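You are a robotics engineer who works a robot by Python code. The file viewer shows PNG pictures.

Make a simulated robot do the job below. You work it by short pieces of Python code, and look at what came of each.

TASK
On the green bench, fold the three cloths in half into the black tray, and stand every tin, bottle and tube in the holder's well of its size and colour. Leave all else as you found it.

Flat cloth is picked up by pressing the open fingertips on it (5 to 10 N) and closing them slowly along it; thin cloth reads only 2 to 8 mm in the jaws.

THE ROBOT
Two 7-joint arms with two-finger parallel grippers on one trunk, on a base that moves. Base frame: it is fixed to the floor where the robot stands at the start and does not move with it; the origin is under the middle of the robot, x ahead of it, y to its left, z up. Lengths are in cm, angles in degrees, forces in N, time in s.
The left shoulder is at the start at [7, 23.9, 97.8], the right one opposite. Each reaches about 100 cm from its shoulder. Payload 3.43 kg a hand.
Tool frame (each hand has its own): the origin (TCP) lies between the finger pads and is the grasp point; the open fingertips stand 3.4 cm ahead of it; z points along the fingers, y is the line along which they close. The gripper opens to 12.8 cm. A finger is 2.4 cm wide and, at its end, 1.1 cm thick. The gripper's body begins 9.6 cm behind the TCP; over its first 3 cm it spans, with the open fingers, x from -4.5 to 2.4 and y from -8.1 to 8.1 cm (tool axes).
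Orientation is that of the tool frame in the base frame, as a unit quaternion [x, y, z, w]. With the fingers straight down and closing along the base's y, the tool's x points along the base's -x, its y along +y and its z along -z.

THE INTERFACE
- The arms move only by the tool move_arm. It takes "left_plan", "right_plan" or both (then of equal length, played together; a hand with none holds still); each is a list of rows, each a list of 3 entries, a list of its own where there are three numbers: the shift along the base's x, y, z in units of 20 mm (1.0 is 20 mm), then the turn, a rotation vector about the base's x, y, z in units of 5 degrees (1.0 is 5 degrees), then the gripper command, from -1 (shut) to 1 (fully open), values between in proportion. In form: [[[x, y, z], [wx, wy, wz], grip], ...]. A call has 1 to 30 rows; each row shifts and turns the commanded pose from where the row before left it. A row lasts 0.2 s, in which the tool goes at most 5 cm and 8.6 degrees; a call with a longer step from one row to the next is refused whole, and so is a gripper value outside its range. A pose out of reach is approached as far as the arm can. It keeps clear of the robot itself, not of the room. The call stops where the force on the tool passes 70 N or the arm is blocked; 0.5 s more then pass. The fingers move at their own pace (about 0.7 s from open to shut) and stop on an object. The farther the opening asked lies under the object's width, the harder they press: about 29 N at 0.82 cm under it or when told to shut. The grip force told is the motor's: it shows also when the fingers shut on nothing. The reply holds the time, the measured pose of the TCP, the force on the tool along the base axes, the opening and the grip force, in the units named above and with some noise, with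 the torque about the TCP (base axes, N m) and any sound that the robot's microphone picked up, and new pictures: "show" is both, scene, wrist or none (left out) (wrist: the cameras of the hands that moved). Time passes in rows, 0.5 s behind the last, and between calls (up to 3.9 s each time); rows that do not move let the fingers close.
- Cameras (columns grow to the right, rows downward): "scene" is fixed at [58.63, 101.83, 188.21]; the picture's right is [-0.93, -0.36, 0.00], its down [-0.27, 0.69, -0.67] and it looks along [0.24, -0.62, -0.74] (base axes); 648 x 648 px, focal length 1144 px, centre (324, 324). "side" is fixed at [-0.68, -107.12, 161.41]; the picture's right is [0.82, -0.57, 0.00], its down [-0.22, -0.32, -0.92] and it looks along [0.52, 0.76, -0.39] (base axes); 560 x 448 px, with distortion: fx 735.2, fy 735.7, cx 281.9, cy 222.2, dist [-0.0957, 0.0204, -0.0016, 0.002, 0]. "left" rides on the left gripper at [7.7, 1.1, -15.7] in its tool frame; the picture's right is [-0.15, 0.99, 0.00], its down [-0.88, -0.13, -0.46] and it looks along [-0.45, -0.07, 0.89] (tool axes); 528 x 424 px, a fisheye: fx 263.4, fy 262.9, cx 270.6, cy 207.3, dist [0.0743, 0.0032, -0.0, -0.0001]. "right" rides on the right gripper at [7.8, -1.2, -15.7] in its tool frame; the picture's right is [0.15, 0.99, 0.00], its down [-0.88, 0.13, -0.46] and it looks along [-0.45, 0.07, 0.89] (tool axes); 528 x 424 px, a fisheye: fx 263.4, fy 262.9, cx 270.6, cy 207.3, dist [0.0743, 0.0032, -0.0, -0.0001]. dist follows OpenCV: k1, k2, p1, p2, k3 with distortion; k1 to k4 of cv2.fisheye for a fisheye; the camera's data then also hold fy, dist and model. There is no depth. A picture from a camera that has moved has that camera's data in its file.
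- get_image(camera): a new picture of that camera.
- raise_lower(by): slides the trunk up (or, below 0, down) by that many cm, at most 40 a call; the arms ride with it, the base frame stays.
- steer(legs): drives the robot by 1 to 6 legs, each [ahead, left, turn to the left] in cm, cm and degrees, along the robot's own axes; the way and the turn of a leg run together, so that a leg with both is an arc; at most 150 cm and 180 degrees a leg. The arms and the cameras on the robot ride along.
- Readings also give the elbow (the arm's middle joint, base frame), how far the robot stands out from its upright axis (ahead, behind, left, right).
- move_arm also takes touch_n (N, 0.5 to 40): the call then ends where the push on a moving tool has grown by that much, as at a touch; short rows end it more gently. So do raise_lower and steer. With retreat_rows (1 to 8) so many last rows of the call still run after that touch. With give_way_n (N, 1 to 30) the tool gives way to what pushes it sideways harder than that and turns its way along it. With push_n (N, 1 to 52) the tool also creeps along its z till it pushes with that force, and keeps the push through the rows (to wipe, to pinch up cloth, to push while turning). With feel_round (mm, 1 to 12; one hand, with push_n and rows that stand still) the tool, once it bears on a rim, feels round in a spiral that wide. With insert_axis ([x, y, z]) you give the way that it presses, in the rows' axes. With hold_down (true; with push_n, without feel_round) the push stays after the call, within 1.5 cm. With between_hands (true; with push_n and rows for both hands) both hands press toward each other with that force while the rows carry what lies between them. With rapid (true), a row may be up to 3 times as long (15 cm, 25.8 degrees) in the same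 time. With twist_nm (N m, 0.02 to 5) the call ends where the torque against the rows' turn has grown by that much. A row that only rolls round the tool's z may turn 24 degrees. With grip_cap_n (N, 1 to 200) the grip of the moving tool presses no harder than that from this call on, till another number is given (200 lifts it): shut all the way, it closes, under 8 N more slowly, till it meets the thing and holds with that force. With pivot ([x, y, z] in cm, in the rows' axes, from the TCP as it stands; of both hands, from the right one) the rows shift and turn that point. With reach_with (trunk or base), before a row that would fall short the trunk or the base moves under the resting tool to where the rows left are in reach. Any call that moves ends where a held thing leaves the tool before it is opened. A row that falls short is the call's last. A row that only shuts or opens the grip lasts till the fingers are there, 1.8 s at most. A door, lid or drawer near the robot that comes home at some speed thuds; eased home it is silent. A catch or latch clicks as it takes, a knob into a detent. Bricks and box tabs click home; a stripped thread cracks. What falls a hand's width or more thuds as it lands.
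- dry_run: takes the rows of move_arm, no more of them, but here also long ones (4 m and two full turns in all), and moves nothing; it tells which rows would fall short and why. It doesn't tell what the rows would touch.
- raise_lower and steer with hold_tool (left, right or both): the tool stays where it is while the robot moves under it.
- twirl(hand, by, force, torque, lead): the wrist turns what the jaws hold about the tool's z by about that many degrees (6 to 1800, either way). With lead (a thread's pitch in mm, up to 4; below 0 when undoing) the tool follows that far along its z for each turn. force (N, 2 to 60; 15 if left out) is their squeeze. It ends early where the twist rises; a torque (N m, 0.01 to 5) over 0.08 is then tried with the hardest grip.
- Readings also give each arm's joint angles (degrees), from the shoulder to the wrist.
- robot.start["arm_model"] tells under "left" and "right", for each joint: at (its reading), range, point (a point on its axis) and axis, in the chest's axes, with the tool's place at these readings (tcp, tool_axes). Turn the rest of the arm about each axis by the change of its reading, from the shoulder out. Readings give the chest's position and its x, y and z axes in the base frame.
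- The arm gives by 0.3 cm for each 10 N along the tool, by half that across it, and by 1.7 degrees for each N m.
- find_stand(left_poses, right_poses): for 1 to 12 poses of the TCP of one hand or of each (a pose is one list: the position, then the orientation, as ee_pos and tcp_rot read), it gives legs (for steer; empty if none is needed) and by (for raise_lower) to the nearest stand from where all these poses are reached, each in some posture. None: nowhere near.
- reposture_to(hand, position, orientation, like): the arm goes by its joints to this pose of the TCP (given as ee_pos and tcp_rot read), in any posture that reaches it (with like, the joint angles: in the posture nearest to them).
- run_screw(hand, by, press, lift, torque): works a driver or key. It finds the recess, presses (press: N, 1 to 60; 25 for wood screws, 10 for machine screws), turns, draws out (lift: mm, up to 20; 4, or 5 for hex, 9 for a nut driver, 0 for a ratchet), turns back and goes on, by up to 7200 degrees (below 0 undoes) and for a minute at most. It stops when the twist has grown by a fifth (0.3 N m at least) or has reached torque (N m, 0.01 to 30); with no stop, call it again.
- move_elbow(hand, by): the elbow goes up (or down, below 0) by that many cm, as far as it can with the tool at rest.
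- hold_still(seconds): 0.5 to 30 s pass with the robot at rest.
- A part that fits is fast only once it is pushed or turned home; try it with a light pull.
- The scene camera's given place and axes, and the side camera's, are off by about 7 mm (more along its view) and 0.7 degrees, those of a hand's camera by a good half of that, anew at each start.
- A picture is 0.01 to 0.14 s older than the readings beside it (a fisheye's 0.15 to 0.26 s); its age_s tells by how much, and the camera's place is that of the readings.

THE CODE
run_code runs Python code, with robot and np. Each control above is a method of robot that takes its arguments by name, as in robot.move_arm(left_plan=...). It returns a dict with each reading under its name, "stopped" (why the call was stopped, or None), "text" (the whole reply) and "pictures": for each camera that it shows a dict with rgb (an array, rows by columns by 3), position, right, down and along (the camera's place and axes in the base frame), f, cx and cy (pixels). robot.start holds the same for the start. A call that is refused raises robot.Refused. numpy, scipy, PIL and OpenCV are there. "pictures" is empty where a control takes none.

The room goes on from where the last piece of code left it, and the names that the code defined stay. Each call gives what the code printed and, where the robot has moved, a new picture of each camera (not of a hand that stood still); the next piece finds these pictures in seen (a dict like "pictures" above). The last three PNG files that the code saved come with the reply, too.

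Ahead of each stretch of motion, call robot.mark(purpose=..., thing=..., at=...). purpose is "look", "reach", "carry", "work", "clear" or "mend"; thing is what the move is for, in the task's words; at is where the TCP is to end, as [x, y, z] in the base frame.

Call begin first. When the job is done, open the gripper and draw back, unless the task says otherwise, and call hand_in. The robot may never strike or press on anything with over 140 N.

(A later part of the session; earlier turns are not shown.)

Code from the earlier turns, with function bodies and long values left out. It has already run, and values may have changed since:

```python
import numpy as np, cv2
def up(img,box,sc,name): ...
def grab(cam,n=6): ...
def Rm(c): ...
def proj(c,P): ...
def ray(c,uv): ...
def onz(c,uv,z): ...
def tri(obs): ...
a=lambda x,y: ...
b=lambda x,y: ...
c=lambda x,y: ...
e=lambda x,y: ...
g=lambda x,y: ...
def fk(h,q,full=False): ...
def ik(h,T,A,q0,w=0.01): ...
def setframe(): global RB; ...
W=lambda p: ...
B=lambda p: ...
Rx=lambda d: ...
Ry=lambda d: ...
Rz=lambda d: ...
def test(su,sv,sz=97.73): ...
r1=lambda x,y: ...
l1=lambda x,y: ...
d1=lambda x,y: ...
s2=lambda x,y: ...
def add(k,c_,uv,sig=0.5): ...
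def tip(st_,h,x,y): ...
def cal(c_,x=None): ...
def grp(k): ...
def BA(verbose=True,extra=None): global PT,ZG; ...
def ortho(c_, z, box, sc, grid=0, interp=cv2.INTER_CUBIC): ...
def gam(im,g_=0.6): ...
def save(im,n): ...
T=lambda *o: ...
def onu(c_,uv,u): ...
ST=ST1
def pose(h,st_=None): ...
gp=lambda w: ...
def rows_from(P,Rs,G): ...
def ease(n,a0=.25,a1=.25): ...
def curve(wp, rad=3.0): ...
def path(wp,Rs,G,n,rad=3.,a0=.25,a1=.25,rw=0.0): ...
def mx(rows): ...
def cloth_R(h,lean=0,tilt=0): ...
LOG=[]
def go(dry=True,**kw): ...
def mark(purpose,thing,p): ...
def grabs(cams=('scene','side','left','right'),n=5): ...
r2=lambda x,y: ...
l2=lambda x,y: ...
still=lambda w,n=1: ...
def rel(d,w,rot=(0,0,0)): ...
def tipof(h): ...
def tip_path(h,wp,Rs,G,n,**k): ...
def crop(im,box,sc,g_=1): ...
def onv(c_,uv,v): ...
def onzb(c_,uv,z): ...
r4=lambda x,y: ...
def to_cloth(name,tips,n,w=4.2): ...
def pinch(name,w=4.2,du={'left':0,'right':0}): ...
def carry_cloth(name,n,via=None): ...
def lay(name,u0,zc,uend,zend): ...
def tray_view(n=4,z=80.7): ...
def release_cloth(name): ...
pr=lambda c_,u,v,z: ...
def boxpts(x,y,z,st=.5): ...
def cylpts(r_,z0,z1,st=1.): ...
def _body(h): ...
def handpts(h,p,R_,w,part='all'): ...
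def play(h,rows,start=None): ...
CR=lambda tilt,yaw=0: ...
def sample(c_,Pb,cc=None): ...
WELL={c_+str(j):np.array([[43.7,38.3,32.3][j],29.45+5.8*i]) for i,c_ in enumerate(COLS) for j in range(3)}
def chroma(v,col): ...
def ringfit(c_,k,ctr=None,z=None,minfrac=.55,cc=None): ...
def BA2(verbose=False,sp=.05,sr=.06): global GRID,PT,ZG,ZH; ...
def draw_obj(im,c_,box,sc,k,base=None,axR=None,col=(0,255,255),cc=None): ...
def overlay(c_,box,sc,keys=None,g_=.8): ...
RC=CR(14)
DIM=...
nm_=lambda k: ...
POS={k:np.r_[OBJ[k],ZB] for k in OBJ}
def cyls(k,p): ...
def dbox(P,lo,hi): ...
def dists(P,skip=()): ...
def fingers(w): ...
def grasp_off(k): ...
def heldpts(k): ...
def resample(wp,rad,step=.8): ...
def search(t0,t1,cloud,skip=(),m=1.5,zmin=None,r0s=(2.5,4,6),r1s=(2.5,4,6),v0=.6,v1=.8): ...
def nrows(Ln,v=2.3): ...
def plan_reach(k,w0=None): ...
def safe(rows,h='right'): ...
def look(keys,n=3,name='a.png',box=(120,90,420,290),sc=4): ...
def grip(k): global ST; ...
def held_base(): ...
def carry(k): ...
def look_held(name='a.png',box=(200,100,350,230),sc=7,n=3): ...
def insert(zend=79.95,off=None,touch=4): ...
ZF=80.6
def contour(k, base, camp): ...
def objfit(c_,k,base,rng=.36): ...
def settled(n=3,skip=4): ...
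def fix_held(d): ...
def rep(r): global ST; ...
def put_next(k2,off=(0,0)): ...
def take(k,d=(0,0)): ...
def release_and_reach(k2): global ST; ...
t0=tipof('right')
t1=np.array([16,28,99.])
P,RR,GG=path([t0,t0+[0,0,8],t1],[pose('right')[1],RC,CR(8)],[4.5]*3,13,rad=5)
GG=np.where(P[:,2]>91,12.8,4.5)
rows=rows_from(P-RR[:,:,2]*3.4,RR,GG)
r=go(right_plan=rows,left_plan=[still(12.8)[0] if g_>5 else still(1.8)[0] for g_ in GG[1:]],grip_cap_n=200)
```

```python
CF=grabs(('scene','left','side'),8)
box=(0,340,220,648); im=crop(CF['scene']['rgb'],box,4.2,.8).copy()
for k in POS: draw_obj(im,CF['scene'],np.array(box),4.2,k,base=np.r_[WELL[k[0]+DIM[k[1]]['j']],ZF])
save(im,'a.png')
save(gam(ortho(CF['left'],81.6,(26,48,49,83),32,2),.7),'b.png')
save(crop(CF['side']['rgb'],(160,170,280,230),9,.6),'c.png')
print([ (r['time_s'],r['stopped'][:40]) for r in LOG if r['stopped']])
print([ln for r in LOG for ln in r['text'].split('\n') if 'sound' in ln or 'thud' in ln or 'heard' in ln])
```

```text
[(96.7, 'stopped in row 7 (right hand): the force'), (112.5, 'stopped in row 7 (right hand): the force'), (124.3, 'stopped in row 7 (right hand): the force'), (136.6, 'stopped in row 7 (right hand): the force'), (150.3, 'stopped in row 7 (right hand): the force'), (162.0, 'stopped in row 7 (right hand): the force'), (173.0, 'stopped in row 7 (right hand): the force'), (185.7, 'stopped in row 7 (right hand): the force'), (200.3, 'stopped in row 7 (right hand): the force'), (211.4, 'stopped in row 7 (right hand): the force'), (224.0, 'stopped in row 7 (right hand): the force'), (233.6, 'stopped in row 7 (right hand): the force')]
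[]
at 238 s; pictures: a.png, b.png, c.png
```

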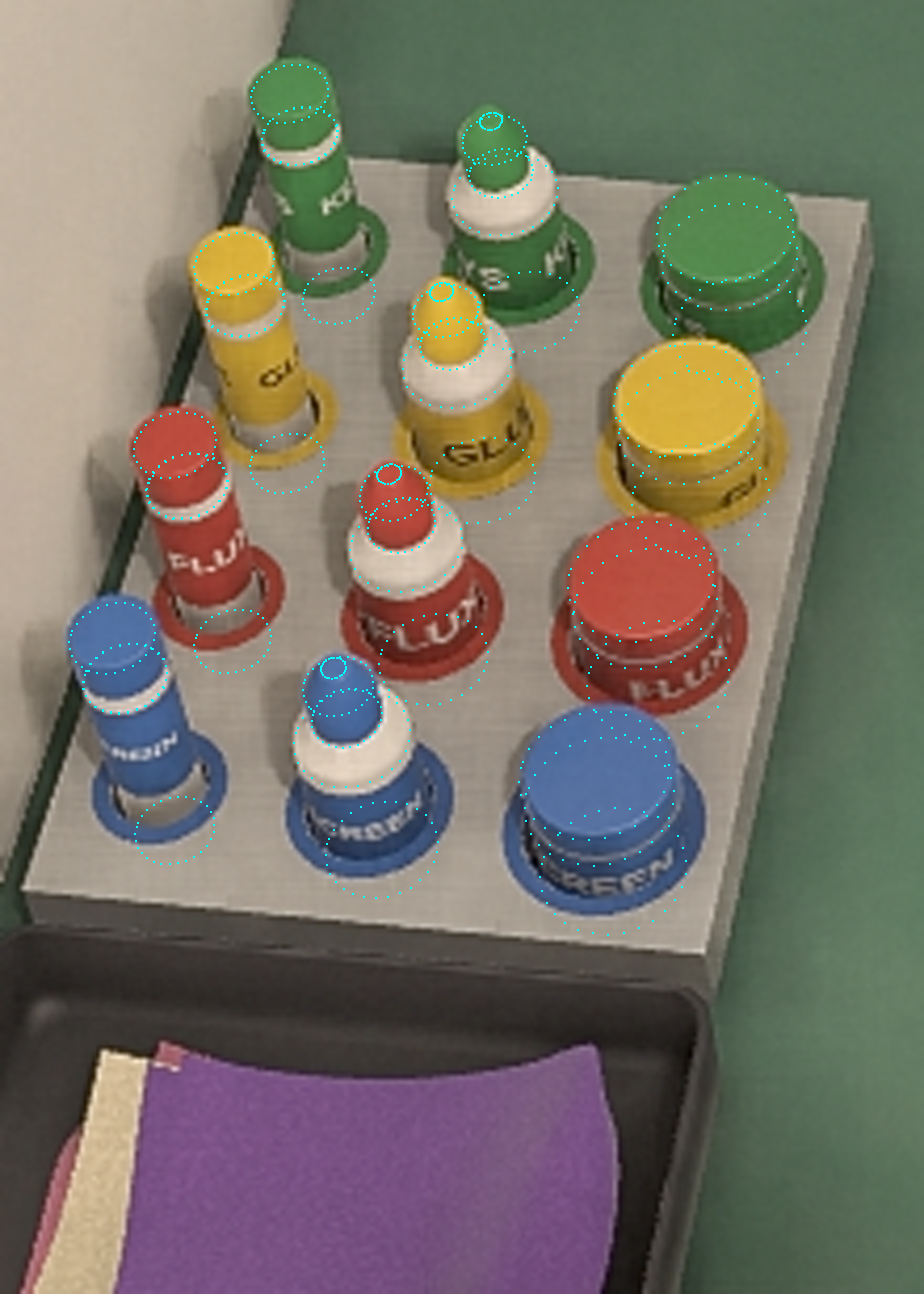

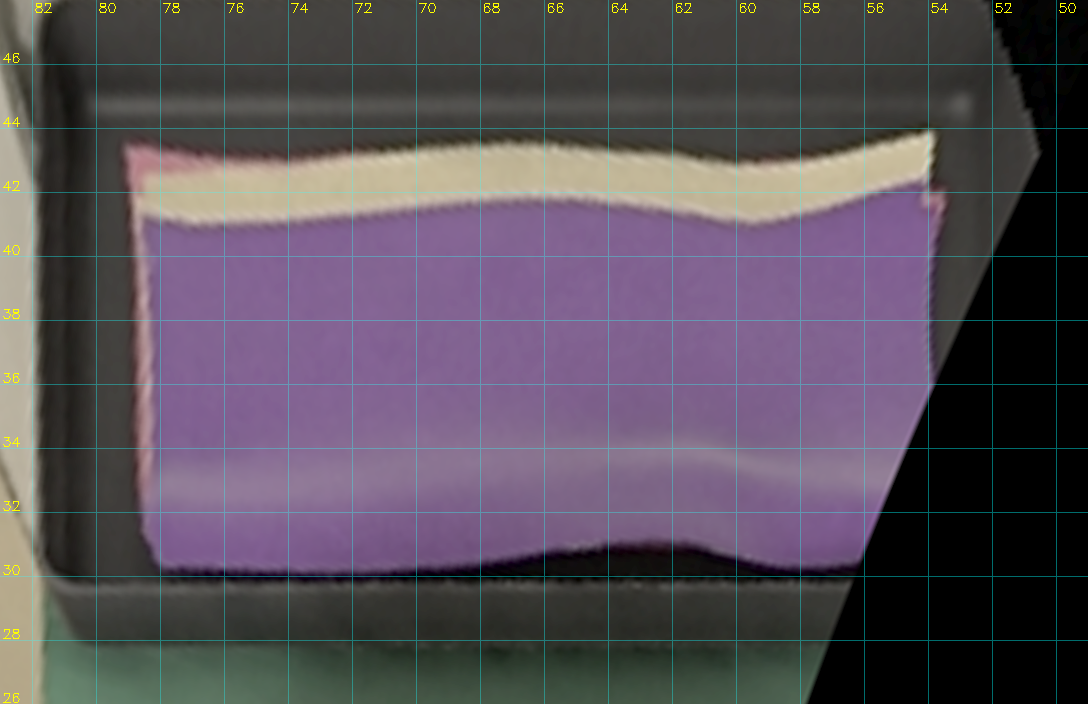

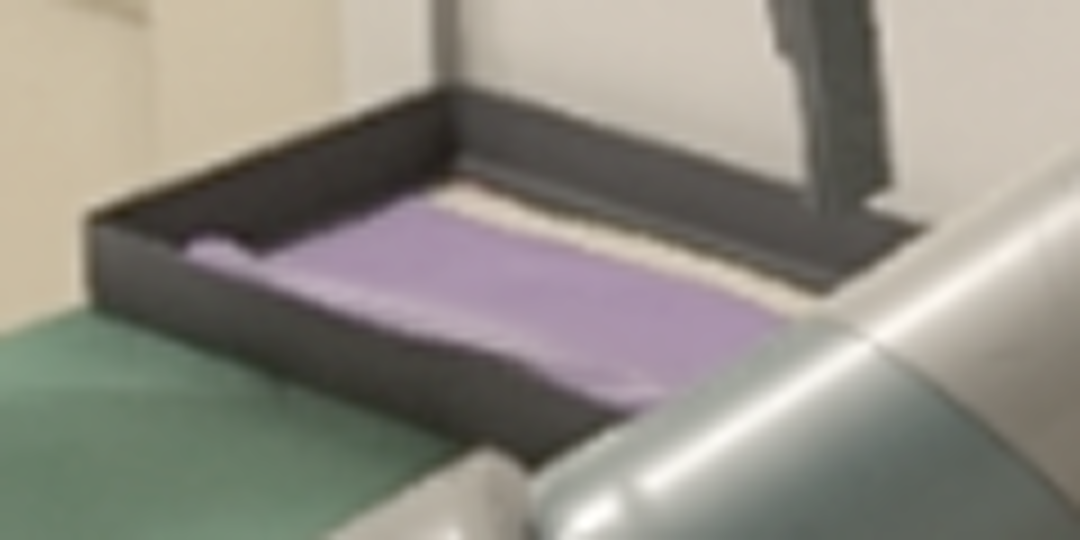

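Request:
hand_in()

```text
Handed in.
```

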